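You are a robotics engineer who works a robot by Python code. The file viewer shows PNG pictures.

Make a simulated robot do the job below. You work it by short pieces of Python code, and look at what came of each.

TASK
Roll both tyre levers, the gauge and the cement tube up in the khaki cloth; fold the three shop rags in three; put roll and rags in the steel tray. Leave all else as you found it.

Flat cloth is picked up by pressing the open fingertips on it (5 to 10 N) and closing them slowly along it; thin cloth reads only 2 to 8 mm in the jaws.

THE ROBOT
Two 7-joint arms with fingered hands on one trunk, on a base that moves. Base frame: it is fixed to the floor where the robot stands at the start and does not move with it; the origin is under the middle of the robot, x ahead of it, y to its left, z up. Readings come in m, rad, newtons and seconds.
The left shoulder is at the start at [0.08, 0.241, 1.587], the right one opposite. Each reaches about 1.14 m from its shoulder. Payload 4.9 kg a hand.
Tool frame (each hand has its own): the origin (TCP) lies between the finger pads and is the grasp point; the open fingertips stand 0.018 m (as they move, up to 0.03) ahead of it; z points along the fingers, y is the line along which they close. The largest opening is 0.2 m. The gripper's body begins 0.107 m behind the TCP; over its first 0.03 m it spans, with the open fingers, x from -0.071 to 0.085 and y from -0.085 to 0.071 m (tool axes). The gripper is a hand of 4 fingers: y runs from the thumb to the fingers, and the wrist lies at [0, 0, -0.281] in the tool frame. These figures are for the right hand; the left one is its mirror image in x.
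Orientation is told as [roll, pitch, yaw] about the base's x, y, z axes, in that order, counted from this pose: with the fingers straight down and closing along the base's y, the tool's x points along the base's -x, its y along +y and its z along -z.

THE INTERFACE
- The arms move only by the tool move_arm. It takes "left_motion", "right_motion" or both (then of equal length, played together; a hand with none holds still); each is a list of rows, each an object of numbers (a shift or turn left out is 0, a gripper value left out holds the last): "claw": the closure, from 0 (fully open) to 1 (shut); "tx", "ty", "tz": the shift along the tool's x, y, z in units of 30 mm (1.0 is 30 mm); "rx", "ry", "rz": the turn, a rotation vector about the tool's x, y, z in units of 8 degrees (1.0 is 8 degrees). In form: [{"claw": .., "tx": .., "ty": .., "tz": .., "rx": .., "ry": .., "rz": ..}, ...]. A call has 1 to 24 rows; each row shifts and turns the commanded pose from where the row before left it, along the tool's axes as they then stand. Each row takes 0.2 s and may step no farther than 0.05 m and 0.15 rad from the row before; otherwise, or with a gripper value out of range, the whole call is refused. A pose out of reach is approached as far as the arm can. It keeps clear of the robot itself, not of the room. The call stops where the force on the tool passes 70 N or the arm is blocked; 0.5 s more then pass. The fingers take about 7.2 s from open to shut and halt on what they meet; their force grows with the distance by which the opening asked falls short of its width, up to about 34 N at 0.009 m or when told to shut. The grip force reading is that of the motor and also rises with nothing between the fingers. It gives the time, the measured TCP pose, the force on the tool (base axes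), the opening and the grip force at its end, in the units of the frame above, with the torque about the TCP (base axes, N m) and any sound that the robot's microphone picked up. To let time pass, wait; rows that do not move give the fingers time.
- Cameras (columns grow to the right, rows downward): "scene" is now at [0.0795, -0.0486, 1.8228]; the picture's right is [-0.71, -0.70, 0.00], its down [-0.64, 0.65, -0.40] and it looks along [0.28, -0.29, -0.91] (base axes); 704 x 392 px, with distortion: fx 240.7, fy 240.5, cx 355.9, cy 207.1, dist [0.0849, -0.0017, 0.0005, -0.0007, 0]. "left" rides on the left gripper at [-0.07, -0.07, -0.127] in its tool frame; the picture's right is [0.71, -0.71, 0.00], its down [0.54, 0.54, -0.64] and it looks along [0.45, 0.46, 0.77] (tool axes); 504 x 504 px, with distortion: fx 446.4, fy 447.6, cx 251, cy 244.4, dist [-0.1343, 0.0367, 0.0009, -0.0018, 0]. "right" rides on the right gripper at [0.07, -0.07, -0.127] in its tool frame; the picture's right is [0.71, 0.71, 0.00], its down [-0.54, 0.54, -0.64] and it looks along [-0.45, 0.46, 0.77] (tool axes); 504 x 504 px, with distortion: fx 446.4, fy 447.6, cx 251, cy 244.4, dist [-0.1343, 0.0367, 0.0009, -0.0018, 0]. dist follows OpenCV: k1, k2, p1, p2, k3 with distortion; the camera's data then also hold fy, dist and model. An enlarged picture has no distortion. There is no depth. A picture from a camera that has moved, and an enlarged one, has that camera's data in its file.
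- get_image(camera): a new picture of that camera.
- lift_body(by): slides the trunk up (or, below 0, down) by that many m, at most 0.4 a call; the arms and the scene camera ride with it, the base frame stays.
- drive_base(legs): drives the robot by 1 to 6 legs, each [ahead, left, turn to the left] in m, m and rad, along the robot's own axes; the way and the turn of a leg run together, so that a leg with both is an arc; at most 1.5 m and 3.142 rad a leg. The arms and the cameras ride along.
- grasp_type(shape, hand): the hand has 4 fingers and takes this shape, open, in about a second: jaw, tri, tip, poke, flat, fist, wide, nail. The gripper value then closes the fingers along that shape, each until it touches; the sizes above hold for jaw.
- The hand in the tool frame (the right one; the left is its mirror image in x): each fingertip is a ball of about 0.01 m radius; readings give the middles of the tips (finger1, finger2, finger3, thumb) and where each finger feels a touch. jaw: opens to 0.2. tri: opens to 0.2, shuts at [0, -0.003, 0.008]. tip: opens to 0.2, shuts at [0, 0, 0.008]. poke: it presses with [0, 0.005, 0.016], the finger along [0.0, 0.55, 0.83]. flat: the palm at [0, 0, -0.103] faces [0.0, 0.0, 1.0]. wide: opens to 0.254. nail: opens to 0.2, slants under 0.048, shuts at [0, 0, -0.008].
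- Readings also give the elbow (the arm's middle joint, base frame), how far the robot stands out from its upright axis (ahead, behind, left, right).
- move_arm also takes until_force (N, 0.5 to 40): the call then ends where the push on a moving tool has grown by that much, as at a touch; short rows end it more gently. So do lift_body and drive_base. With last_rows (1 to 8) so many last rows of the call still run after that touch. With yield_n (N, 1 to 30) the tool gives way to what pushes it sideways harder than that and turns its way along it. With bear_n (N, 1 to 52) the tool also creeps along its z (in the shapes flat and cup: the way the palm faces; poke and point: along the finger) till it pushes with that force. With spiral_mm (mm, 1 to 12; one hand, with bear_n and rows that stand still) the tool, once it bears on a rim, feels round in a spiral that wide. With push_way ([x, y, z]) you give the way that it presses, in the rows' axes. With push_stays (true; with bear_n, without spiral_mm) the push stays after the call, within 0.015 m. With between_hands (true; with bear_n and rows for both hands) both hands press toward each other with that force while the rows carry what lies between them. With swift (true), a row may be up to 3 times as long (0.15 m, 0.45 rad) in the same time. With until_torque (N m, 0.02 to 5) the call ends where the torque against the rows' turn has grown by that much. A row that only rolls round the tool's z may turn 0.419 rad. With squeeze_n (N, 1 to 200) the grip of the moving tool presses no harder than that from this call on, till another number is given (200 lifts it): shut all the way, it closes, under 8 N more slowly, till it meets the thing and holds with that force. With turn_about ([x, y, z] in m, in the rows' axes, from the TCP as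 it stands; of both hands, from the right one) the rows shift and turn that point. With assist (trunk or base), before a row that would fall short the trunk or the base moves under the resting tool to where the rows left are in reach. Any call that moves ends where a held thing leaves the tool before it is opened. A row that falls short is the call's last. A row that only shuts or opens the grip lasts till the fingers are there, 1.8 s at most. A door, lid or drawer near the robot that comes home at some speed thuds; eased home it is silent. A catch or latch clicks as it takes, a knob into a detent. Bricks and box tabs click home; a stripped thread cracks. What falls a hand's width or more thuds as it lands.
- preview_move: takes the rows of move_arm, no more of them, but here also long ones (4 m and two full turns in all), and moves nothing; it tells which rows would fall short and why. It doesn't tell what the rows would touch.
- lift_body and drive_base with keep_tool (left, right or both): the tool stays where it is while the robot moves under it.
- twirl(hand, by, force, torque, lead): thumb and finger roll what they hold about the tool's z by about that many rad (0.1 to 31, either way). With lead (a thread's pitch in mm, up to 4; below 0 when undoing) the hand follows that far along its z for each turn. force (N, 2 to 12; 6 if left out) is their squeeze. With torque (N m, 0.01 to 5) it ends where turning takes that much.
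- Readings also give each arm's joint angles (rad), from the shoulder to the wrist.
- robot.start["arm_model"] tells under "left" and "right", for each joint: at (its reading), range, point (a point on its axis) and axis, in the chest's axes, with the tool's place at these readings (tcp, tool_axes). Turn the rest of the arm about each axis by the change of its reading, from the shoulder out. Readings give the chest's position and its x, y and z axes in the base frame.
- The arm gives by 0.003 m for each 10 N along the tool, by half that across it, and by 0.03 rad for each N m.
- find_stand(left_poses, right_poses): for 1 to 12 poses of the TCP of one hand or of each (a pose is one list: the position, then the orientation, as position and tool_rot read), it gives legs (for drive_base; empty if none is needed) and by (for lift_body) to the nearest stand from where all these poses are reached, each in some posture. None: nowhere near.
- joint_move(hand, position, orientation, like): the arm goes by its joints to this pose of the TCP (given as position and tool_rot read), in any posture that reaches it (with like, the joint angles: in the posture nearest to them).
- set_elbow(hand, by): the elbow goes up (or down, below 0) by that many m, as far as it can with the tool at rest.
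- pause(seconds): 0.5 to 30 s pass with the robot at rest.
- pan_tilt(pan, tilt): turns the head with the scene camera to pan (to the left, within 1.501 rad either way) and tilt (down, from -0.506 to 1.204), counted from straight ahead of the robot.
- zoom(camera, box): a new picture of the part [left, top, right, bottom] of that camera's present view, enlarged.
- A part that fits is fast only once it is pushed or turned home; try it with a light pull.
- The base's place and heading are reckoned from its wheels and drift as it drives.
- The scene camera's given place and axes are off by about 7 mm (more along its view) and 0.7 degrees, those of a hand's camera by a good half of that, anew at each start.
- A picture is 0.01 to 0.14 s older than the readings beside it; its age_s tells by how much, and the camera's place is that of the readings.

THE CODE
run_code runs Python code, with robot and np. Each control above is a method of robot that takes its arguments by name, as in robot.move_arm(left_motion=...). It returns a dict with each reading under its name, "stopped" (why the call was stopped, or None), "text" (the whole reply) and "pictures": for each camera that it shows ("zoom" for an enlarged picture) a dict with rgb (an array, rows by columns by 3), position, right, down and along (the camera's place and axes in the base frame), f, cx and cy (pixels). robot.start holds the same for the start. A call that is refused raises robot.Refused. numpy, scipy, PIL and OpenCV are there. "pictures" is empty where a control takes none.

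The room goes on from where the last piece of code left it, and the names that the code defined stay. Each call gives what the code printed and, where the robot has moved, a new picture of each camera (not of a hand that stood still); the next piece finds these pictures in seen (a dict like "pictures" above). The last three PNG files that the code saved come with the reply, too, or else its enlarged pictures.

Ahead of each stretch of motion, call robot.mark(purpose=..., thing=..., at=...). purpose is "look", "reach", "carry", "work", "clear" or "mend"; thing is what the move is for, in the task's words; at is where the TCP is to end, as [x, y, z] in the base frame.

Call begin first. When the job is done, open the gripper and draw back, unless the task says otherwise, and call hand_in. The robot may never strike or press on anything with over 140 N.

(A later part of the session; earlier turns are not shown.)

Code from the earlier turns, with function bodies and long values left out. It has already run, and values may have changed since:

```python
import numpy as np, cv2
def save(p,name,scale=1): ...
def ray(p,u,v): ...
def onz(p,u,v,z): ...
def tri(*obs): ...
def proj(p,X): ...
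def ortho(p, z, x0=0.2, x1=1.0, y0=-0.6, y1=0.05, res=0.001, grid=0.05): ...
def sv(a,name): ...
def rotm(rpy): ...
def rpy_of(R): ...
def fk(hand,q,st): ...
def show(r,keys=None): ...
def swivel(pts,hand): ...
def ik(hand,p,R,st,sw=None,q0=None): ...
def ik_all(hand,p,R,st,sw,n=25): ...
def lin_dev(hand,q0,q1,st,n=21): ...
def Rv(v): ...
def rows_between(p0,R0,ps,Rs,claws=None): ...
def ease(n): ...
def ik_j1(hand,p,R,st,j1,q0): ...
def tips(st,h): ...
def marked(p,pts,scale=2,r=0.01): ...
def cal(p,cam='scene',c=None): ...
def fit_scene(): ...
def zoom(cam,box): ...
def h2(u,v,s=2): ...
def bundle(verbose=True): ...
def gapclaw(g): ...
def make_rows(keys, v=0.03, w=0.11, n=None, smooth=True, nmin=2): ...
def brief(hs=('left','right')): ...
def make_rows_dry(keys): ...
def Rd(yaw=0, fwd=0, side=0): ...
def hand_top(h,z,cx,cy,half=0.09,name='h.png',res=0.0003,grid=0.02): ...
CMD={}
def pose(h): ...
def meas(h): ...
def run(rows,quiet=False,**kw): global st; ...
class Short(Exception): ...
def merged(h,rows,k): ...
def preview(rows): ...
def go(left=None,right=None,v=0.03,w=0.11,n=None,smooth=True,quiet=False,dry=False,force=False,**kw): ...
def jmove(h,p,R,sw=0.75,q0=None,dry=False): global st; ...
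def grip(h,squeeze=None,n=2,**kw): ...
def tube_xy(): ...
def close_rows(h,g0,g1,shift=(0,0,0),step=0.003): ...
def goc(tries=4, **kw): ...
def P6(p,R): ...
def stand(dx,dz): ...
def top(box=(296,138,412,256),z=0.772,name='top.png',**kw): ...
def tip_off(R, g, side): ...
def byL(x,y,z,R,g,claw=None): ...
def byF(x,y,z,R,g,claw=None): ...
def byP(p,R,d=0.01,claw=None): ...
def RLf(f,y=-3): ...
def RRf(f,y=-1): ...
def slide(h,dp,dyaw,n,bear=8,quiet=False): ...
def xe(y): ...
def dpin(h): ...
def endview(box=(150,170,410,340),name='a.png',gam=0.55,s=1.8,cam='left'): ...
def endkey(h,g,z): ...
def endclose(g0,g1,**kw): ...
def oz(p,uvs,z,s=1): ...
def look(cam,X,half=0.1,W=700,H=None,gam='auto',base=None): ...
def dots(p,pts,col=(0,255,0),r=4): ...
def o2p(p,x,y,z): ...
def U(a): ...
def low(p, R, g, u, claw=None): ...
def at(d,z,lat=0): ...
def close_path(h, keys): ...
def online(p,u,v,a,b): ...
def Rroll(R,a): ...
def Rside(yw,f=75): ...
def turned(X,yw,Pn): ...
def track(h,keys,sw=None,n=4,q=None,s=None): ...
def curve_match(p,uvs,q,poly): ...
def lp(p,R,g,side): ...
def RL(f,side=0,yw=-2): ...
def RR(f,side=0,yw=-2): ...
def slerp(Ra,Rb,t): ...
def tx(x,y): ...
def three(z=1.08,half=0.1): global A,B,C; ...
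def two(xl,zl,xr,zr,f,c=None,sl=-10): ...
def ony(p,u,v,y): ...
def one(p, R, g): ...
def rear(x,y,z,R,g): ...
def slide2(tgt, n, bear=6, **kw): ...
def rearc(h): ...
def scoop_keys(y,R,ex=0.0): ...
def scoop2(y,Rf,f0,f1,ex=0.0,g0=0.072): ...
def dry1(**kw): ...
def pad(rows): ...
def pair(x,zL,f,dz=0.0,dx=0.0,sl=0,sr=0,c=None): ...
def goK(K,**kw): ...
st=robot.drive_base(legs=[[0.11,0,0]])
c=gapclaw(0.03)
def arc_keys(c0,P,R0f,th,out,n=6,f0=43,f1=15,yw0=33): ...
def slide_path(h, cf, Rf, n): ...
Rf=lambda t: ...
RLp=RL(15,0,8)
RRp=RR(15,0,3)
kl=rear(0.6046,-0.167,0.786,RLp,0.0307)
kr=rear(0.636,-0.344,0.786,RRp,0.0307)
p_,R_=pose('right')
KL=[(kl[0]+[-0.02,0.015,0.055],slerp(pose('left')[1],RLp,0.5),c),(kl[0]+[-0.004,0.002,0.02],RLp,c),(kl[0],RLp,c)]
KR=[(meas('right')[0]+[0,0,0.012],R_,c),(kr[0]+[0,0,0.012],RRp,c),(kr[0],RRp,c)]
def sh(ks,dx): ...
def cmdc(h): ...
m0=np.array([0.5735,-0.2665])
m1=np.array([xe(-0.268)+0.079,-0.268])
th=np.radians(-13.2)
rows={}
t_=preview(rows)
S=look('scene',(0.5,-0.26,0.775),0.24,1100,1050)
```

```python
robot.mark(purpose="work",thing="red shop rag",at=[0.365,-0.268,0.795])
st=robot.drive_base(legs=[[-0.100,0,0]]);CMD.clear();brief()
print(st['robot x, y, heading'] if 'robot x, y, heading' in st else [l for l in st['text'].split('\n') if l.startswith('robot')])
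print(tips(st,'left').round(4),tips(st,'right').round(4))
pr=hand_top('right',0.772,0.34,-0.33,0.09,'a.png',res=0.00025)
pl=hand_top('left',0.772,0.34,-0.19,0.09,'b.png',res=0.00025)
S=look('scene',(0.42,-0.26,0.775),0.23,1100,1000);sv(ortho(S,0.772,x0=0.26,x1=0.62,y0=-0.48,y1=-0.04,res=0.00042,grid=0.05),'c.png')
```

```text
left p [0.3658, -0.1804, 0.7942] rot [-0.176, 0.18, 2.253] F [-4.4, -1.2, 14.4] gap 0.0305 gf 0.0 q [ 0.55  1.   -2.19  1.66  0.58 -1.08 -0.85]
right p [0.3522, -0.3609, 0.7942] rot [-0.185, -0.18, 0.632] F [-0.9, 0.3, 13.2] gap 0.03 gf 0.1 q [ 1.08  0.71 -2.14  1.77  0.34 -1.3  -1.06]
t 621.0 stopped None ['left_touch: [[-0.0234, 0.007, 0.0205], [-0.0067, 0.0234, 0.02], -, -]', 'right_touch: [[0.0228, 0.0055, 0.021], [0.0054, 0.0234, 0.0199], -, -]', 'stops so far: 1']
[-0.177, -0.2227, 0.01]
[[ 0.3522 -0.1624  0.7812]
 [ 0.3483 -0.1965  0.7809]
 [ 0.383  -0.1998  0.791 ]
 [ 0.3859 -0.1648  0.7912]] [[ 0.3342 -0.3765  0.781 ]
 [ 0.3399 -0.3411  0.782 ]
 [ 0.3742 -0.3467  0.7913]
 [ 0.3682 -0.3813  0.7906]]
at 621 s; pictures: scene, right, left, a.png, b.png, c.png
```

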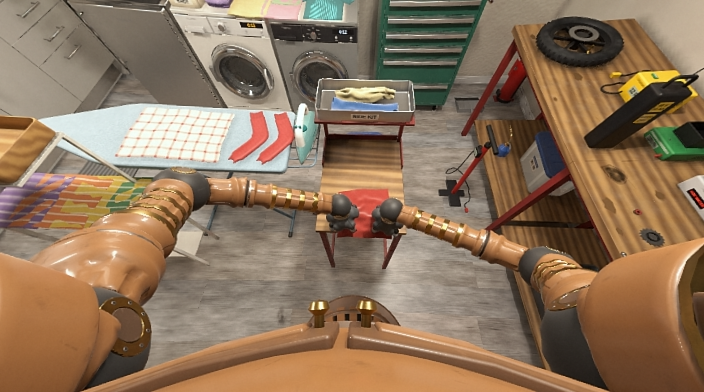

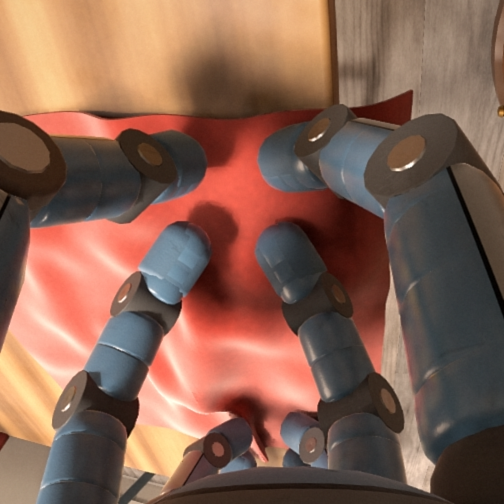

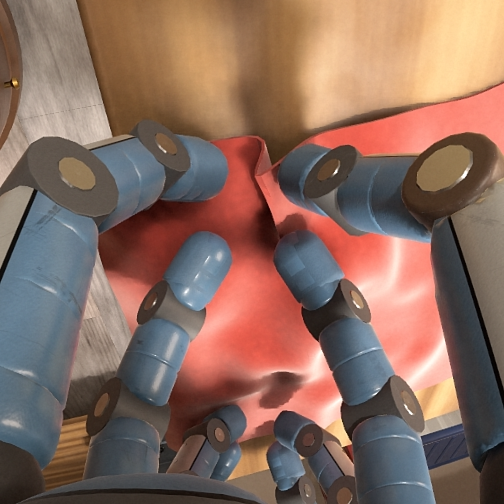

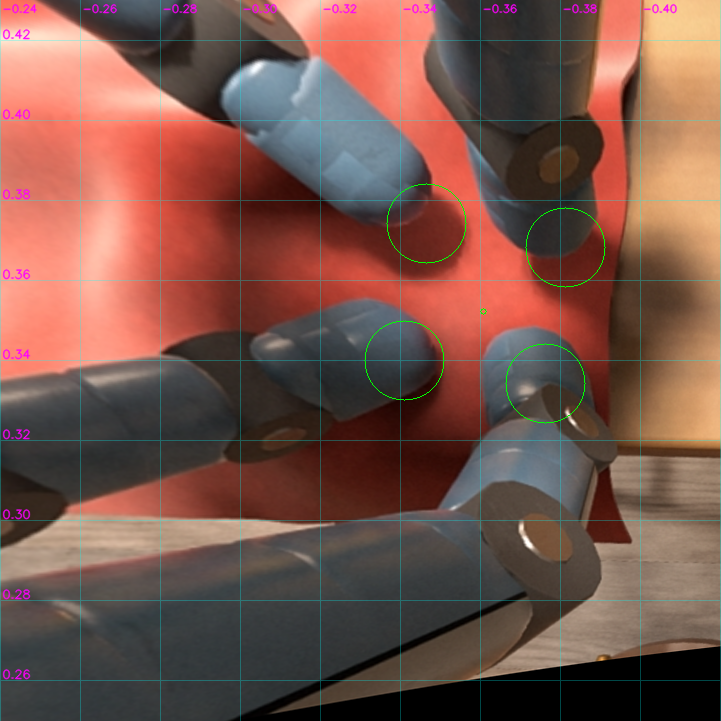

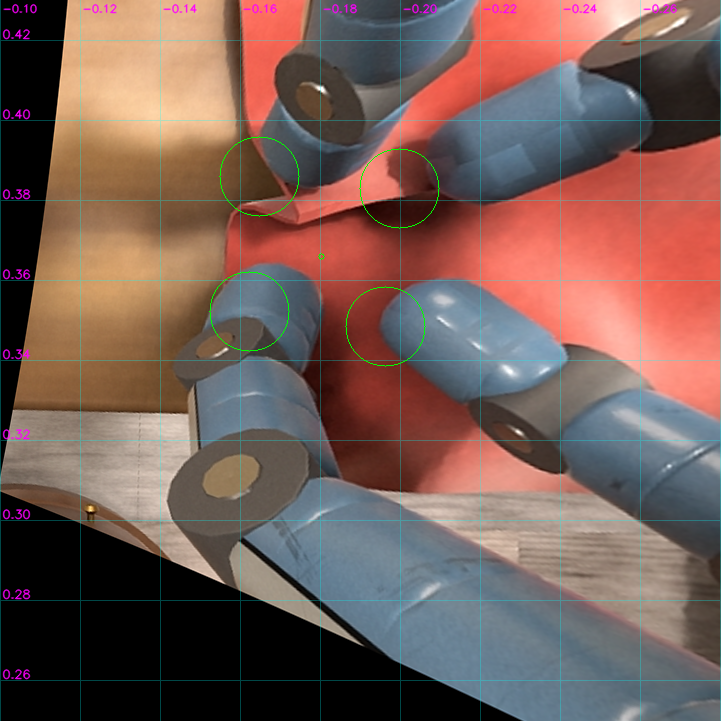

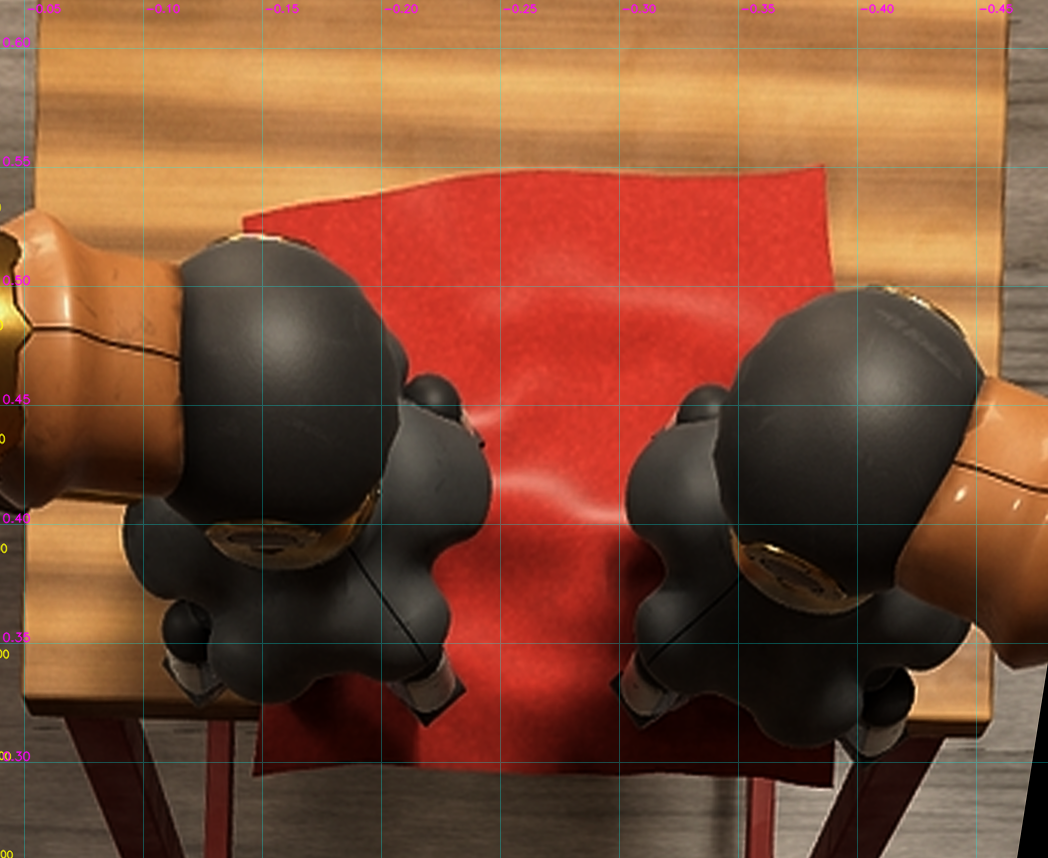

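```python
def liftk(h): 
    p_,R_=meas(h);return (p_+[-0.004,0,0.024],R_,c)
for yl,yr,yw in((-0.179,-0.359,-3),(-0.179,-0.359,-5),(-0.179,-0.359,-8),(-0.177,-0.361,-8)):
    sl=scoop2(yl,lambda f:RL(f),40,45,0.001);sr=scoop2(yr,lambda f:RR(f,0,yw),37.5,43,-0.0015,g0=0.074)
    print(yl,yr,yw,dry1(left=[liftk('left')]+sl,right=[liftk('right')]+sr),'|',dry1(left=[liftk('left')]+sl[:3],right=[liftk('right')]+sr[:3]))
print([k[0].round(4) for k in sl]);print([k[0].round(4) for k in sr])
```

```text
-0.179 -0.359 -3 rows 17 every row is in reach | rows 10 every row is in reach
-0.179 -0.359 -5 rows 17 every row is in reach | rows 10 every row is in reach
-0.179 -0.359 -8 rows 17 every row is in reach | rows 10 every row is in reach
-0.177 -0.361 -8 rows 17 every row is in reach | rows 10 every row is in reach
[array([ 0.3099, -0.1777,  0.8118]), array([ 0.3089, -0.1777,  0.7723]), array([ 0.3312, -0.1776,  0.7711]), array([ 0.328 , -0.1775,  0.7789]), array([ 0.326 , -0.1775,  0.7879]), array([ 0.3265, -0.1774,  0.7974]), array([ 0.3285, -0.1773,  0.7994]), array([ 0.329 , -0.1772,  0.7999])]
[array([ 0.3026, -0.364 ,  0.8114]), array([ 0.3016, -0.364 ,  0.7719]), array([ 0.3239, -0.3638,  0.7709]), array([ 0.32  , -0.3633,  0.7783]), array([ 0.3179, -0.363 ,  0.7874]), array([ 0.3184, -0.3627,  0.797 ]), array([ 0.3203, -0.3622,  0.7991]), array([ 0.3207, -0.3617,  0.7997])]
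at 621 s; pictures: scene
```

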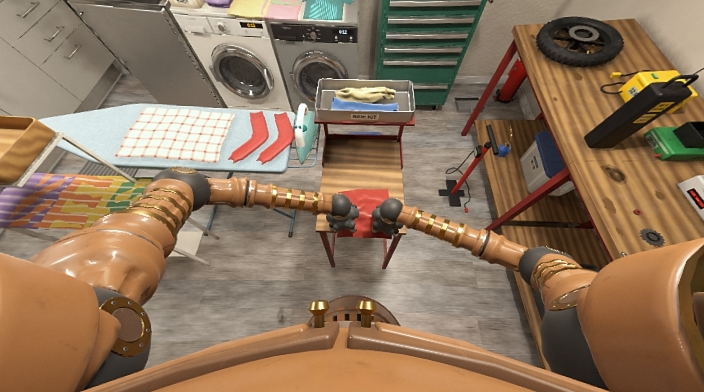

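```python
yl,yr,yw=-0.179,-0.359,-3
sl=scoop2(yl,lambda f:RL(f),40,45,0.001);sr=scoop2(yr,lambda f:RR(f,0,yw),38,43.5,-0.0005,g0=0.074)
print(dry1(left=[liftk('left')]+sl,right=[liftk('right')]+sr))
robot.mark(purpose="reach",thing="red shop rag",at=[0.305,-0.268,0.812])
go(left=[liftk('left'),sl[0]],right=[liftk('right'),sr[0]],v=0.016,w=0.09)
pr=hand_top('right',0.765,0.33,-0.33,0.09,'a.png',res=0.00025)
pl=hand_top('left',0.765,0.33,-0.2,0.09,'b.png',res=0.00025)
S=look('scene',(0.42,-0.26,0.775),0.23,1100,1000);sv(ortho(S,0.772,x0=0.26,x1=0.62,y0=-0.48,y1=-0.04,res=0.00042,grid=0.05),'c.png')
```

```text
rows 17 every row is in reach
left p [0.3095, -0.1796, 0.8117] rot [-0.532, 0.473, 2.192] F [-3.2, 1.1, -4.2] gap 0.072 gf 0.0 q [ 0.66  0.86 -2.44  1.84 -0.16 -1.36 -0.43]
right p [0.3045, -0.3604, 0.811] rot [-0.501, -0.449, 0.85] F [0.8, 2.5, 1.2] gap 0.0725 gf 0.0 q [ 1.24  0.76 -2.55  1.92 -0.28 -1.23 -0.75]
t 624.1 stopped None ["left joints allow a turn about the tool's z of: [2.967, -4.014]", "right joints allow a turn about the tool's z of: [3.84, -2.618]", 'stops so far: 1']
at 624 s; pictures: scene, right, left, a.png, b.png, c.png
```

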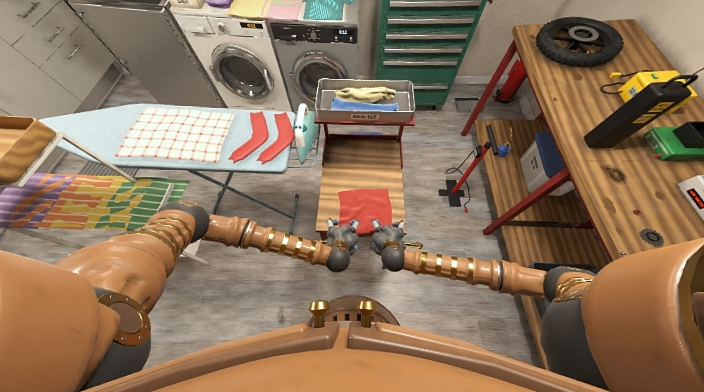

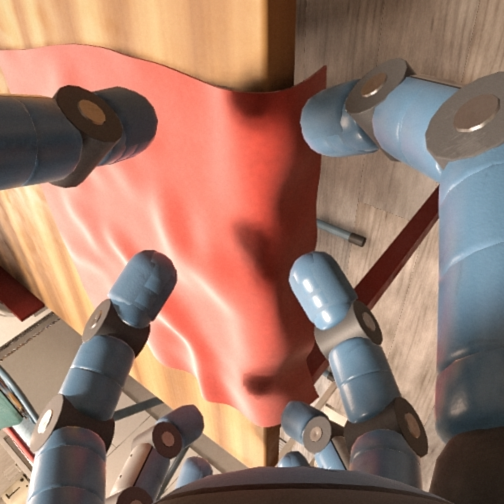

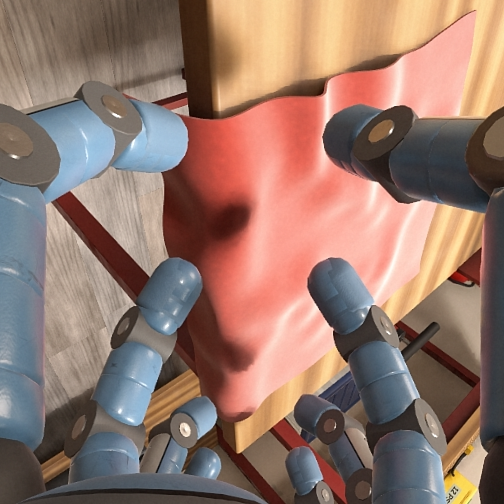

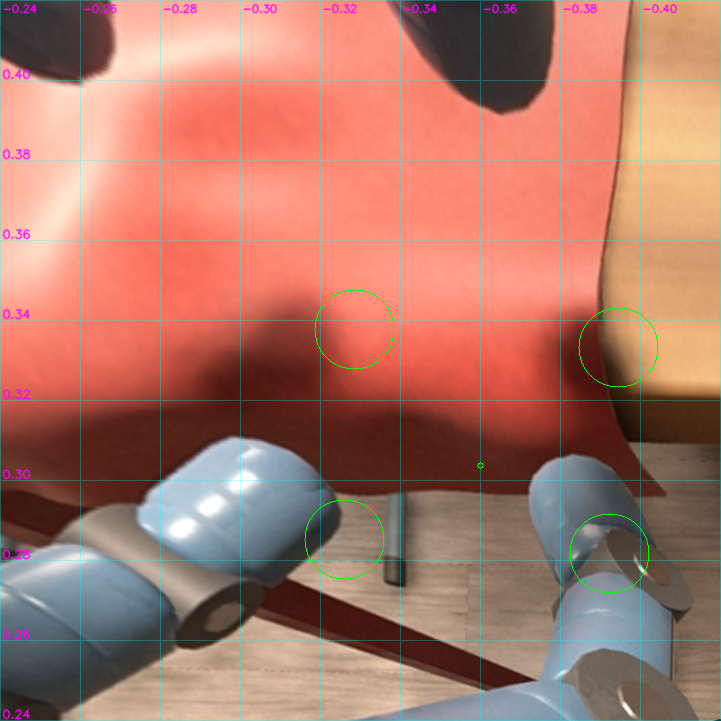

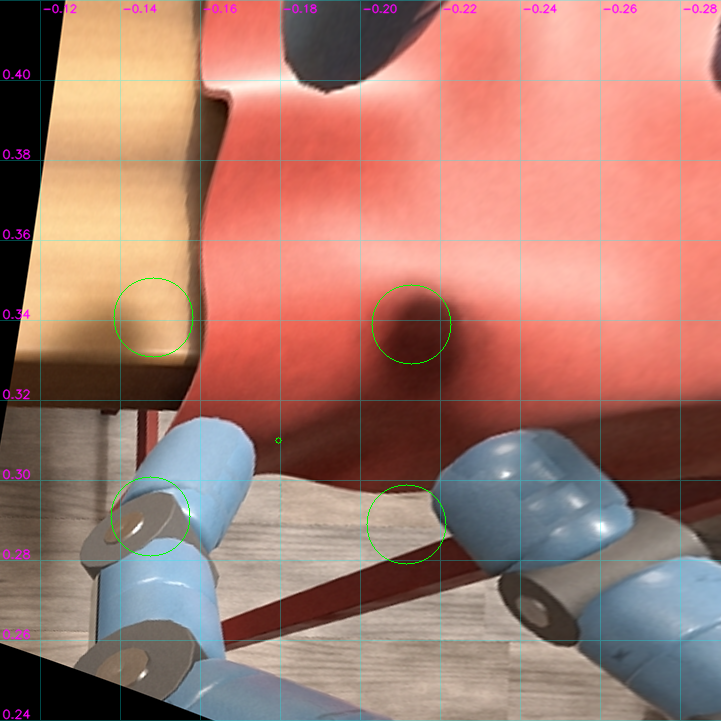

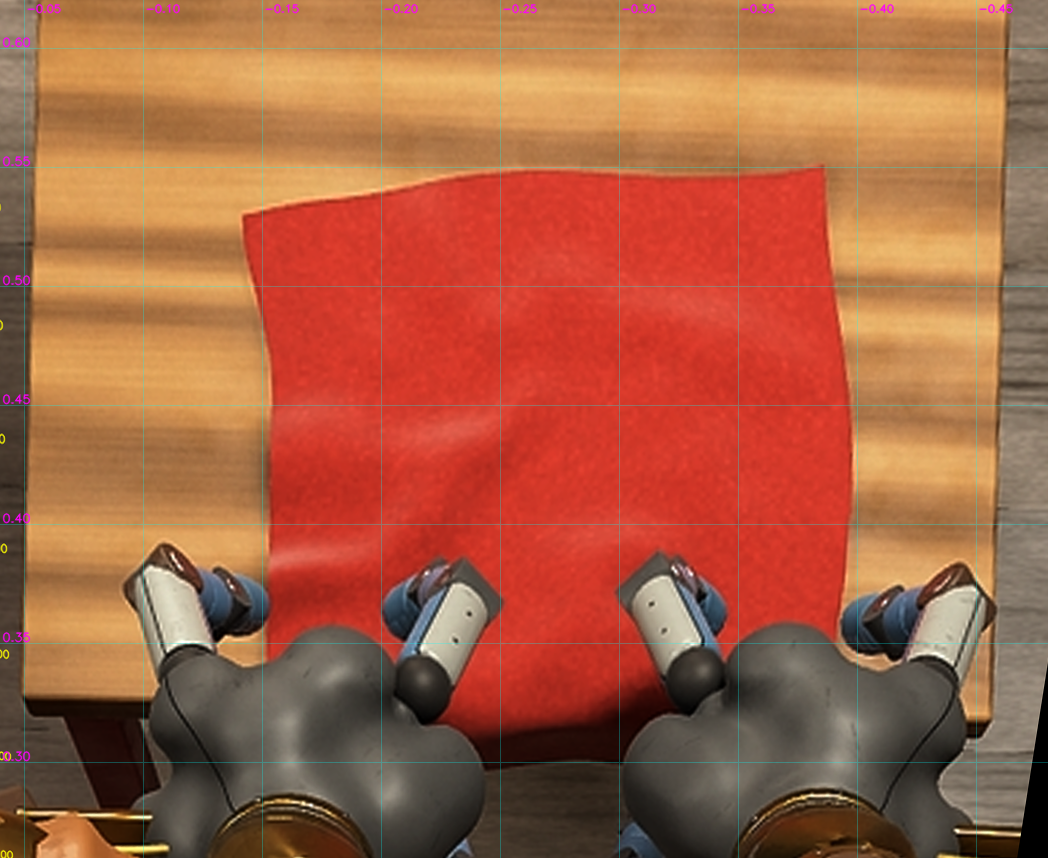

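```python
A=look('right',(0.30,-0.33,0.755),0.09,900,800);B=look('left',(0.305,-0.2,0.755),0.09,900,800);C=look('scene',(0.30,-0.27,0.76),0.16,1100,500)
sv(A['rgb'],'a.png');sv(B['rgb'],'b.png');sv(C['rgb'],'c.png');print(A['position'],B['position'],C['position'])
```

```text
[ 0.2194 -0.452   0.9037] [ 0.2333 -0.0789  0.9071] [-0.0744 -0.2271  1.7833]
at 624 s; pictures: a.png, b.png, c.png
```

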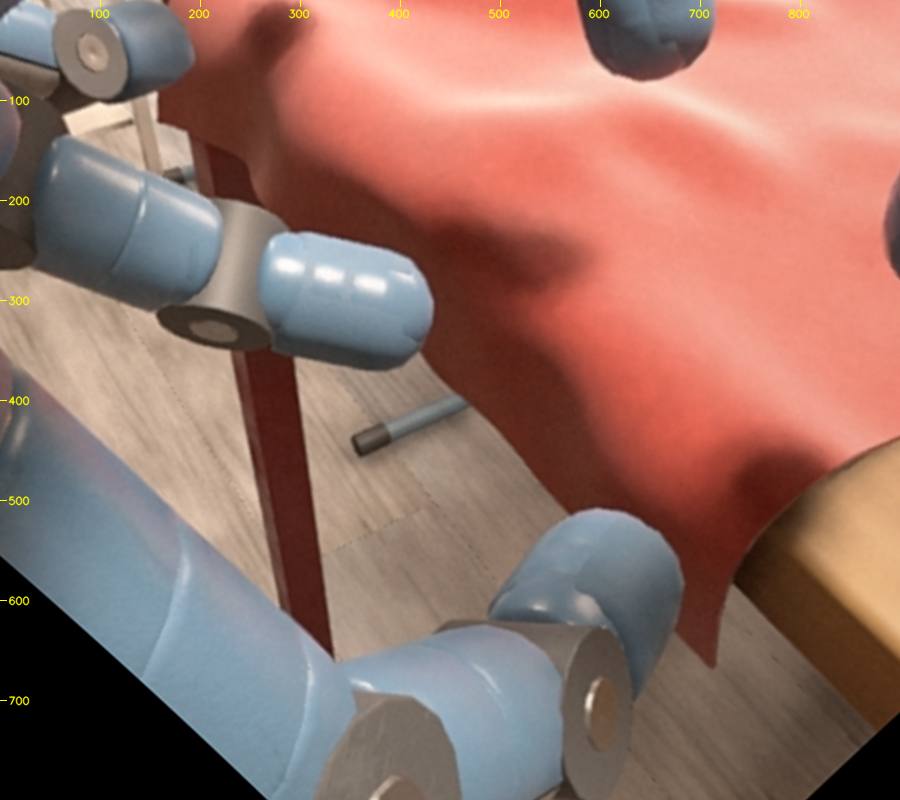

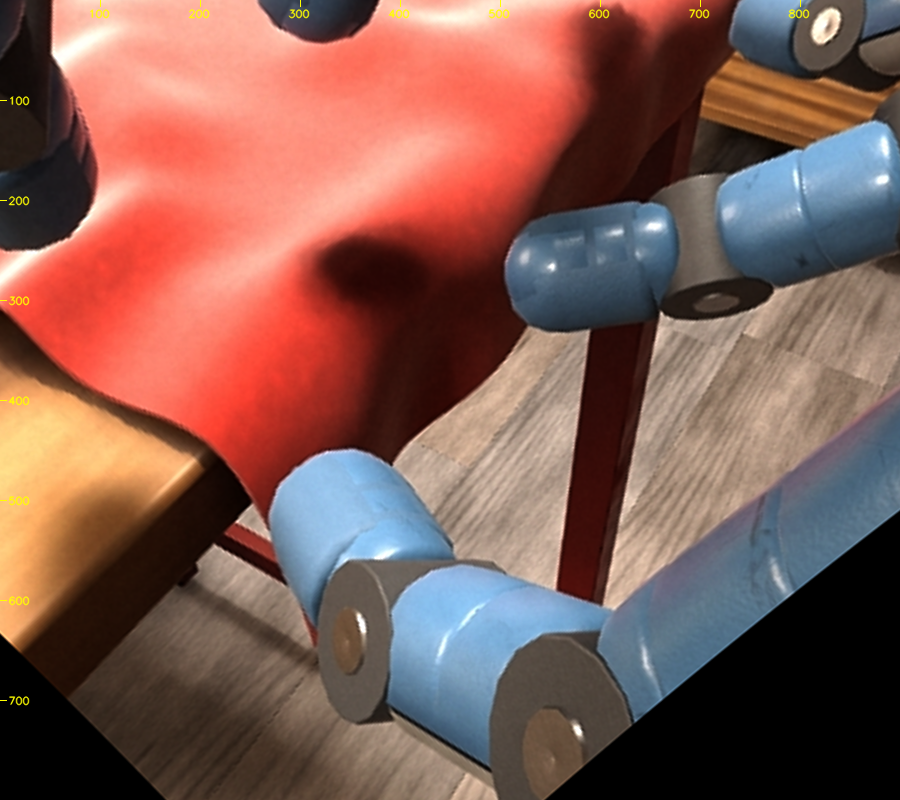

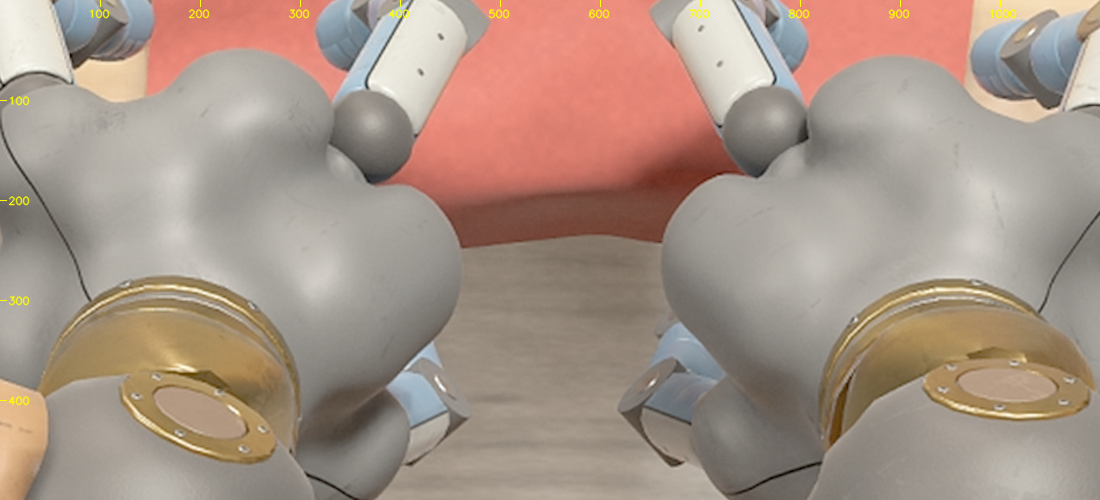

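```python
print('P',tri((A,158,121),(B,318,650)))
for z in(0.765,0.755,0.745,0.735):
    print(z,'A',oz(A,[(716,667),(570,513),(465,402),(425,355),(250,165),(190,132),(158,121)],z))
    print('  B',oz(B,[(318,650),(395,462),(480,385),(528,328),(640,160),(690,110),(733,55)],z))
    print('  C',oz(C,[(465,247),(590,234),(660,243)],z))
```

```text
P (array([ 0.3058, -0.1519,  0.7283]), [0.0002, 0.0002])
0.765 A [[0.2969, -0.4066], [0.2967, -0.3716], [0.2966, -0.3402], [0.2973, -0.3253], [0.2981, -0.2459], [0.2922, -0.2241], [0.2875, -0.2148]]
  B [[0.2911, -0.137], [0.3011, -0.1742], [0.2974, -0.1983], [0.2969, -0.2168], [0.301, -0.282], [0.2989, -0.3086], [0.2992, -0.3402]]
  C [[0.2987, -0.2452], [0.3033, -0.2814], [0.3008, -0.3017]]
0.755 A [[0.3025, -0.4033], [0.3023, -0.3659], [0.3022, -0.3321], [0.3029, -0.3161], [0.3038, -0.231], [0.2974, -0.2077], [0.2925, -0.1977]]
  B [[0.2952, -0.1411], [0.3058, -0.1809], [0.3019, -0.2067], [0.3013, -0.2265], [0.3058, -0.2962], [0.3036, -0.3247], [0.3038, -0.3585]]
  C [[0.3024, -0.2454], [0.307, -0.2819], [0.3045, -0.3025]]
0.745 A [[0.308, -0.4001], [0.3079, -0.3601], [0.3078, -0.3241], [0.3085, -0.307], [0.3095, -0.2161], [0.3027, -0.1913], [0.2974, -0.1806]]
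  B [[0.2993, -0.1452], [0.3106, -0.1876], [0.3064, -0.2151], [0.3058, -0.2362], [0.3105, -0.3105], [0.3082, -0.3409], [0.3084, -0.3769]]
  C [[0.306, -0.2455], [0.3107, -0.2825], [0.3082, -0.3032]]
0.735 A [[0.3136, -0.3968], [0.3135, -0.3543], [0.3133, -0.316], [0.3142, -0.2978], [0.3152, -0.2013], [0.3079, -0.1748], [0.3023, -0.1635]]
  B [[0.3033, -0.1493], [0.3153, -0.1943], [0.3109, -0.2235], [0.3103, -0.2459], [0.3153, -0.3248], [0.3128, -0.357], [0.3131, -0.3953]]
  C [[0.3097, -0.2457], [0.3144, -0.283], [0.3119, -0.3039]]
at 624 s; pictures: none, as the robot has not moved
```

```python
def nomT(R,g):
    r=g/2+0.0095;return np.array([[r,0,.008],[0,r,.008],[-r,0,.008],[0,-r,.008]])@R.T
def byF(x,y,z,R,g):
    T=nomT(R,g);return (np.array([x,y,z])-T[np.argsort(T[:,2])[2:]].mean(0),R,gapclaw(g))
def push_scoop(y,Rf,f,ex,g,s):
    e=xe(y)+ex;R=Rf(f);T=nomT(R,g);o=np.argsort(T[:,2]);d=T[o[2:]].mean(0)-T[o[:2]].mean(0)
    x1=e-0.019+d[0];x0=max(x1-s,e+0.006)
    return [byF(x0-0.004,y,0.80,R,g),byF(x0,y,0.7795,R,g),byF(x1,y,0.779,R,g)],d
for yl,yr,ywl,ywr in((-0.192,-0.355,-2,-2),(-0.192,-0.357,-4,-2),(-0.192,-0.355,-6,0),(-0.192,-0.353,-6,2),(-0.191,-0.359,-2,-2)):
    a,da=push_scoop(yl,lambda f:RL(f,0,ywl),42,0.001,0.074,0.023);b,db=push_scoop(yr,lambda f:RR(f,0,ywr),41,0,0.074,0.009)
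    print(yl,yr,ywl,ywr,dry1(left=a,right=b),'|',dry1(left=a[:2],right=b[:2]),da.round(3),db.round(3))
print(tips(st,'left').round(4),(meas('left')[0]+nomT(meas('left')[1],0.072)).round(4))
print(tips(st,'right').round(4),(meas('right')[0]+nomT(meas('right')[1],0.074)).round(4))
```

```text
-0.192 -0.355 -2 -2 rows 3 right hand would fall short: row 2 (row 2: joint 3 at its end (1 is at the shoulder); short by 0.019 m and 0.017 rad; another posture of the arm reaches the last pose; with assist the robot loo | rows 2 right hand would fall short: row 2 (row 2: joint 3 at its end (1 is at the shoulder); short by 0.026 m and 0.017 rad; another posture of the arm reaches the last pose; with assist the robot loo [ 0.049 -0.002  0.044] [ 0.05  -0.002  0.043]
-0.192 -0.357 -4 -2 rows 3 every row is in reach | rows 2 right hand would fall short: row 1 (row 1: joint 3 at its end (1 is at the shoulder); short by 0.006 m and 0.017 rad; another posture of the arm reaches the last pose; with assist the robot loo [ 0.049 -0.003  0.044] [ 0.05  -0.002  0.043]
-0.192 -0.355 -6 0 rows 3 right hand would fall short: row 1, 2 (row 1: joint 3 at its end (1 is at the shoulder); short by 0.006 m and 0.017 rad; another posture of the arm reaches the last pose; with assist the robot  | rows 2 right hand would fall short: row 1 (row 1: joint 3 at its end (1 is at the shoulder); short by 0.009 m and 0.017 rad; another posture of the arm reaches the last pose; with assist the robot loo [ 0.049 -0.005  0.044] [0.05  0.    0.043]
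-0.192 -0.353 -6 2 rows 3 right hand would fall short: row 1, 2 (row 1: joint 3 at its end (1 is at the shoulder); short by 0.007 m and 0.017 rad; another posture of the arm reaches the last pose; with assist the robot  | rows 2 right hand would fall short: row 1, 2 (row 1: joint 3 at its end (1 is at the shoulder); short by 0.011 m and 0.035 rad; another posture of the arm reaches the last pose; with assist the robot  [ 0.049 -0.005  0.044] [0.05  0.002 0.043]
-0.191 -0.359 -2 -2 rows 3 right hand would fall short: row 1, 2 (row 1: joint 3 at its end (1 is at the shoulder); short by 0.004 m and 0.0 rad; another posture of the arm reaches the last pose; with assist the robot lo | rows 2 right hand would fall short: row 1 (row 1: joint 3 at its end (1 is at the shoulder); short by 0.007 m and 0.017 rad; another posture of the arm reaches the last pose; with assist the robot loo [ 0.049 -0.002  0.044] [ 0.05  -0.002  0.043]
[[ 0.2908 -0.1476  0.7859]
 [ 0.289  -0.2115  0.7843]
 [ 0.3389 -0.213   0.8267]
 [ 0.3407 -0.1483  0.8261]] [[ 0.3382 -0.2127  0.8263]
 [ 0.2889 -0.2112  0.785 ]
 [ 0.2911 -0.1469  0.7848]
 [ 0.3404 -0.1484  0.8261]]
[[ 0.2817 -0.3925  0.7842]
 [ 0.2851 -0.3262  0.7832]
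 [ 0.3376 -0.3286  0.8251]
 [ 0.3331 -0.3946  0.8251]] [[ 0.2817 -0.3921  0.7845]
 [ 0.2852 -0.3264  0.7846]
 [ 0.337  -0.3292  0.8249]
 [ 0.3336 -0.3948  0.8248]]
at 624 s; pictures: scene
```

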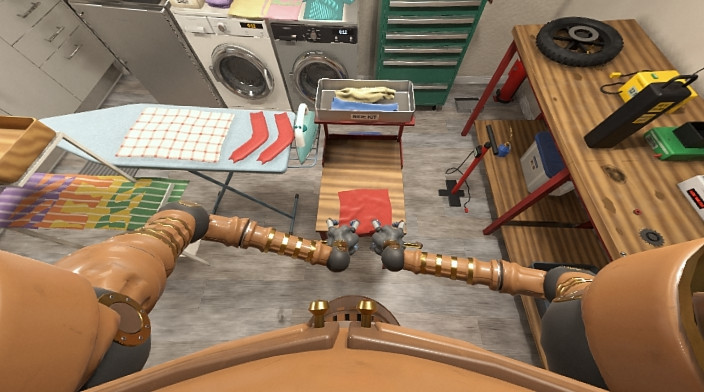

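```python
for yl,yr,ywl,ywr,fr in((-0.192,-0.354,-3,-3,38),(-0.192,-0.354,-4,-3,37),(-0.192,-0.356,-4,-3,38),(-0.192,-0.354,-6,-5,38),(-0.192,-0.354,-4,-2,37)):
    a,da=push_scoop(yl,lambda f:RL(f,0,ywl),42,0.001,0.074,0.023);b,db=push_scoop(yr,lambda f:RR(f,0,ywr),fr,0,0.078,0.011)
    print(yl,yr,ywl,ywr,fr,dry1(left=a,right=b)[:130],'|',dry1(left=a[:2],right=b[:2])[:130],da.round(3),db.round(3))
```

```text
-0.192 -0.354 -3 -3 38 rows 3 every row is in reach | rows 2 every row is in reach [ 0.049 -0.003  0.044] [ 0.054 -0.003  0.042]
-0.192 -0.354 -4 -3 37 rows 3 every row is in reach | rows 2 every row is in reach [ 0.049 -0.003  0.044] [ 0.055 -0.003  0.041]
-0.192 -0.356 -4 -3 38 rows 3 every row is in reach | rows 2 every row is in reach [ 0.049 -0.003  0.044] [ 0.054 -0.003  0.042]
-0.192 -0.354 -6 -5 38 rows 3 every row is in reach | rows 2 every row is in reach [ 0.049 -0.005  0.044] [ 0.054 -0.005  0.042]
-0.192 -0.354 -4 -2 37 rows 3 every row is in reach | rows 2 every row is in reach [ 0.049 -0.003  0.044] [ 0.055 -0.002  0.041]
at 624 s; pictures: scene
```

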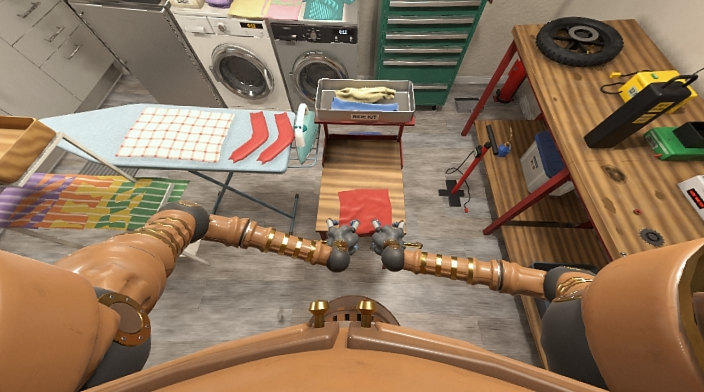

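```python
yl,yr=-0.192,-0.354
a,da=push_scoop(yl,lambda f:RL(f,0,-3),42,0.001,0.074,0.023);b,db=push_scoop(yr,lambda f:RR(f,0,-3),38,0,0.078,0.011)
robot.mark(purpose="reach",thing="red shop rag",at=[0.325,-0.272,0.765])
go(left=a[:2],right=b[:2],v=0.009,w=0.06,quiet=True)
print(st['left_wrist_force'],st['right_wrist_force'],st.get('left_touch'),st.get('right_touch'))
print(tips(st,'left').round(4),tips(st,'right').round(4))
go(left=a[2:],right=b[2:],v=0.005,w=0.06)
print(tips(st,'left').round(4),tips(st,'right').round(4))
def two(z=0.76,x=0.31,half=0.07):
    global A,B
    A=look('right',(x,-0.35,z),half,900,800);B=look('left',(x+0.005,-0.19,z),half,900,800);sv(A['rgb'],'a.png');sv(B['rgb'],'b.png')
two()
```

```text
[-3.1, -0.2, -0.3] [-1.8, 1.2, 8.9] [None, None, [0.0462, 0.0049, 0.0195], None] [None, None, [-0.0477, 0.0039, 0.0193], None]
[[ 0.2832 -0.1576  0.736 ]
 [ 0.2799 -0.2233  0.7365]
 [ 0.3296 -0.2247  0.7817]
 [ 0.3323 -0.1579  0.7805]] [[ 0.2873 -0.3845  0.7373]
 [ 0.2898 -0.3157  0.7373]
 [ 0.3446 -0.3207  0.7813]
 [ 0.3404 -0.3879  0.7805]]
left p [0.3225, -0.191, 0.7647] rot [-0.567, 0.503, 2.157] F [-6.1, 1.4, 4.3] gap 0.0742 gf 0.1 q [ 0.6   0.79 -2.44  1.67 -0.24 -1.26 -0.38]
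right p [0.3215, -0.3516, 0.7661] rot [-0.504, -0.463, 0.853] F [-5.8, 1.0, 9.3] gap 0.0792 gf 0.1 q [ 1.21  0.7  -2.52  1.77 -0.32 -1.13 -0.72]
t 627.7 stopped None ['left_touch: [-, -, [0.0457, 0.0051, 0.0187], -]', 'right_touch: [-, -, [-0.0485, 0.0068, 0.0196], -]', "left joints allow a turn about the tool's z of: [2.967, -4.014]", "right joints allow a turn about the tool's z of: [4.014, -2.618]", 'stops so far: 1']
[[ 0.3053 -0.1578  0.736 ]
 [ 0.3017 -0.2235  0.7368]
 [ 0.3498 -0.2257  0.7816]
 [ 0.3543 -0.158   0.7807]] [[ 0.299  -0.3843  0.7372]
 [ 0.3015 -0.3155  0.7375]
 [ 0.3559 -0.3186  0.7819]
 [ 0.352  -0.3875  0.7819]]
at 628 s; pictures: scene, right, left, a.png, b.png
```

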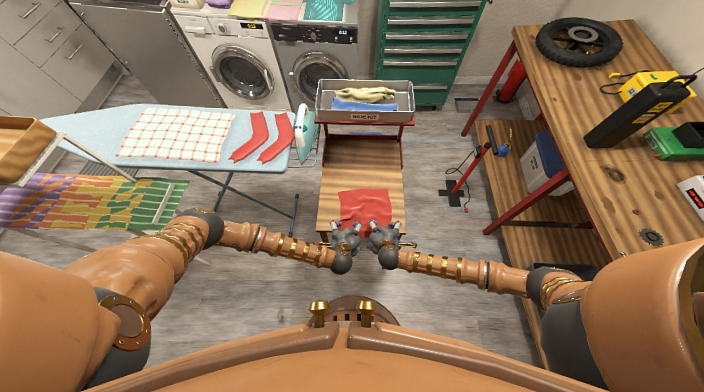

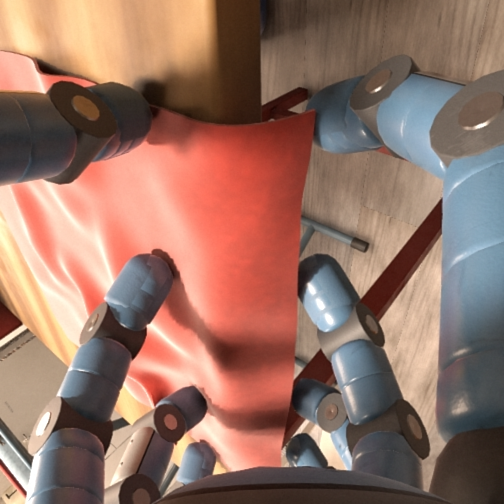

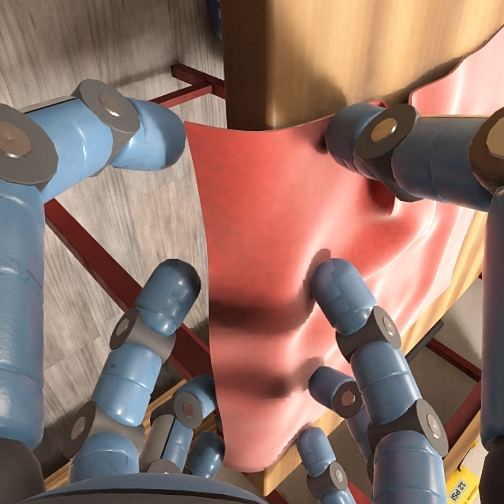

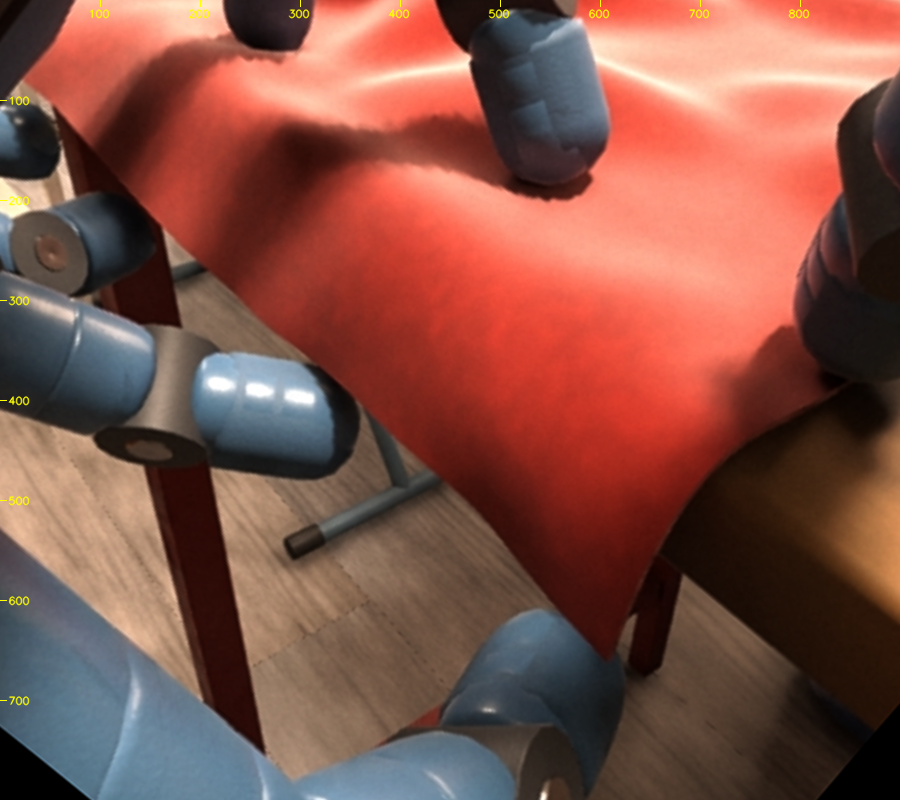

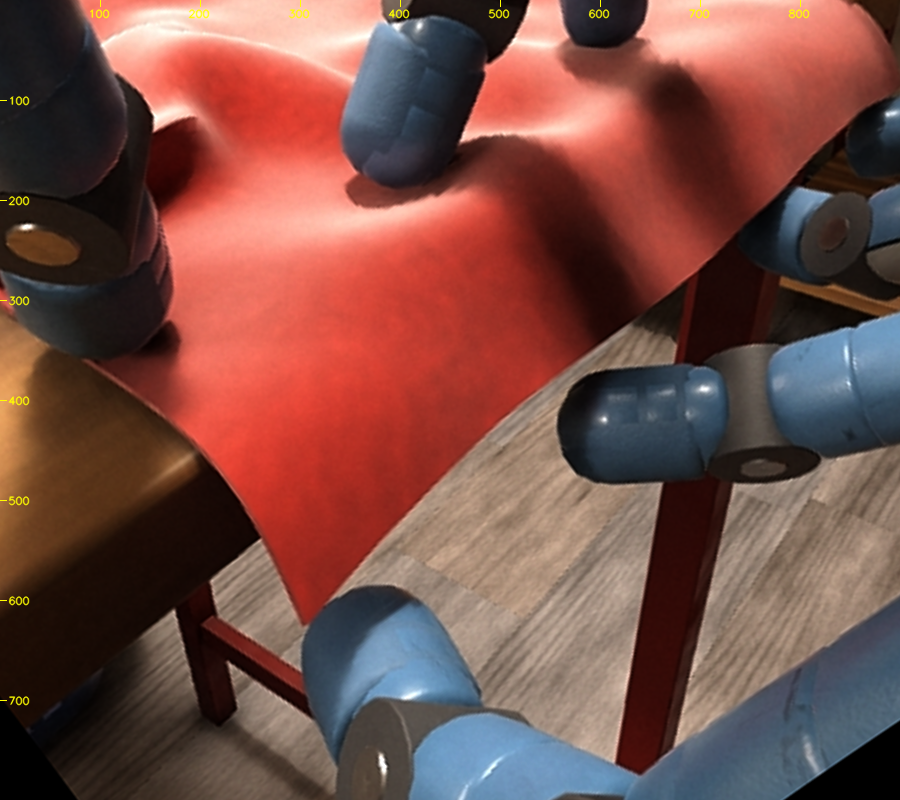

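```python
for z in(0.76,0.755,0.75): print(z,oz(B,[(305,625),(480,438)],z),oz(A,[(610,657),(440,473)],z))
def sc3(ys,Rf,f0,f1,ex,g0):
    e=lambda y:xe(y)+ex;y=np.linspace(ys[0],ys[1],5);Rb=Rf(f1);Rm=Rf((f0+f1)/2)
    return [byL(e(y[0])-0.0135,y[0],0.7405,Rf(f0),g0),byL(e(y[0])-0.013,y[0],0.752,Rm,0.068),byL(e(y[1])-0.013,y[1],0.763,Rb,0.058),byL(e(y[2])-0.011,y[2],0.775,Rb,0.048),byL(e(y[3])-0.006,y[3],0.78,Rb,0.036),byL(e(y[4])-0.002,y[4],0.784,Rb,0.022)]
sl=sc3((-0.191,-0.180),lambda f:RL(f,0,-3),42,45,0.001,0.074);sr=sc3((-0.352,-0.361),lambda f:RR(f,0,-3),38,43.5,-0.0005,0.078)
rows=pad({'left':close_path('left',sl[:4]),'right':close_path('right',sr[:4])})
t_=preview(rows);print(t_[:80]);assert 'every row is in reach' in t_
robot.mark(purpose="reach",thing="red shop rag",at=[0.324,-0.27,0.797])
run(rows)
print(tips(st,'left').round(4),tips(st,'right').round(4))
two(0.785,0.315,0.06)
```

```text
0.76 [[0.3039, -0.1436], [0.3061, -0.185]] [[0.2949, -0.3995], [0.2986, -0.3621]]
0.755 [[0.3071, -0.1465], [0.3093, -0.19]] [[0.298, -0.3972], [0.3019, -0.3579]]
0.75 [[0.3102, -0.1493], [0.3125, -0.1951]] [[0.301, -0.3949], [0.3051, -0.3536]]
every row is in reach
left fingertips at the last pose, as now bent (base frame)
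left p [0.324, -0.1863, 0.7964] rot [-0.614, 0.522, 2.133] F [-2.3, -1.6, -1.9] gap 0.0509 gf 2.7 q [ 0.62  0.82 -2.46  1.75 -0.26 -1.34 -0.38]
right p [0.3187, -0.3571, 0.7965] rot [-0.586, -0.508, 0.885] F [-0.6, 2.5, -1.6] gap 0.0492 gf 0.1 q [ 1.13  0.77 -2.56  1.84 -0.39 -1.24 -0.58]
t 630.1 stopped None ["left joints allow a turn about the tool's z of: [2.967, -4.014]", "right joints allow a turn about the tool's z of: [3.665, -2.443]", 'stops so far: 1']
[[ 0.3131 -0.1625  0.7757]
 [ 0.3107 -0.208   0.7756]
 [ 0.3436 -0.2087  0.8069]
 [ 0.3469 -0.1637  0.8084]] [[ 0.3056 -0.3803  0.774 ]
 [ 0.3068 -0.332   0.7746]
 [ 0.3409 -0.3364  0.807 ]
 [ 0.3398 -0.3811  0.8065]]
at 631 s; pictures: scene, right, left, a.png, b.png
```

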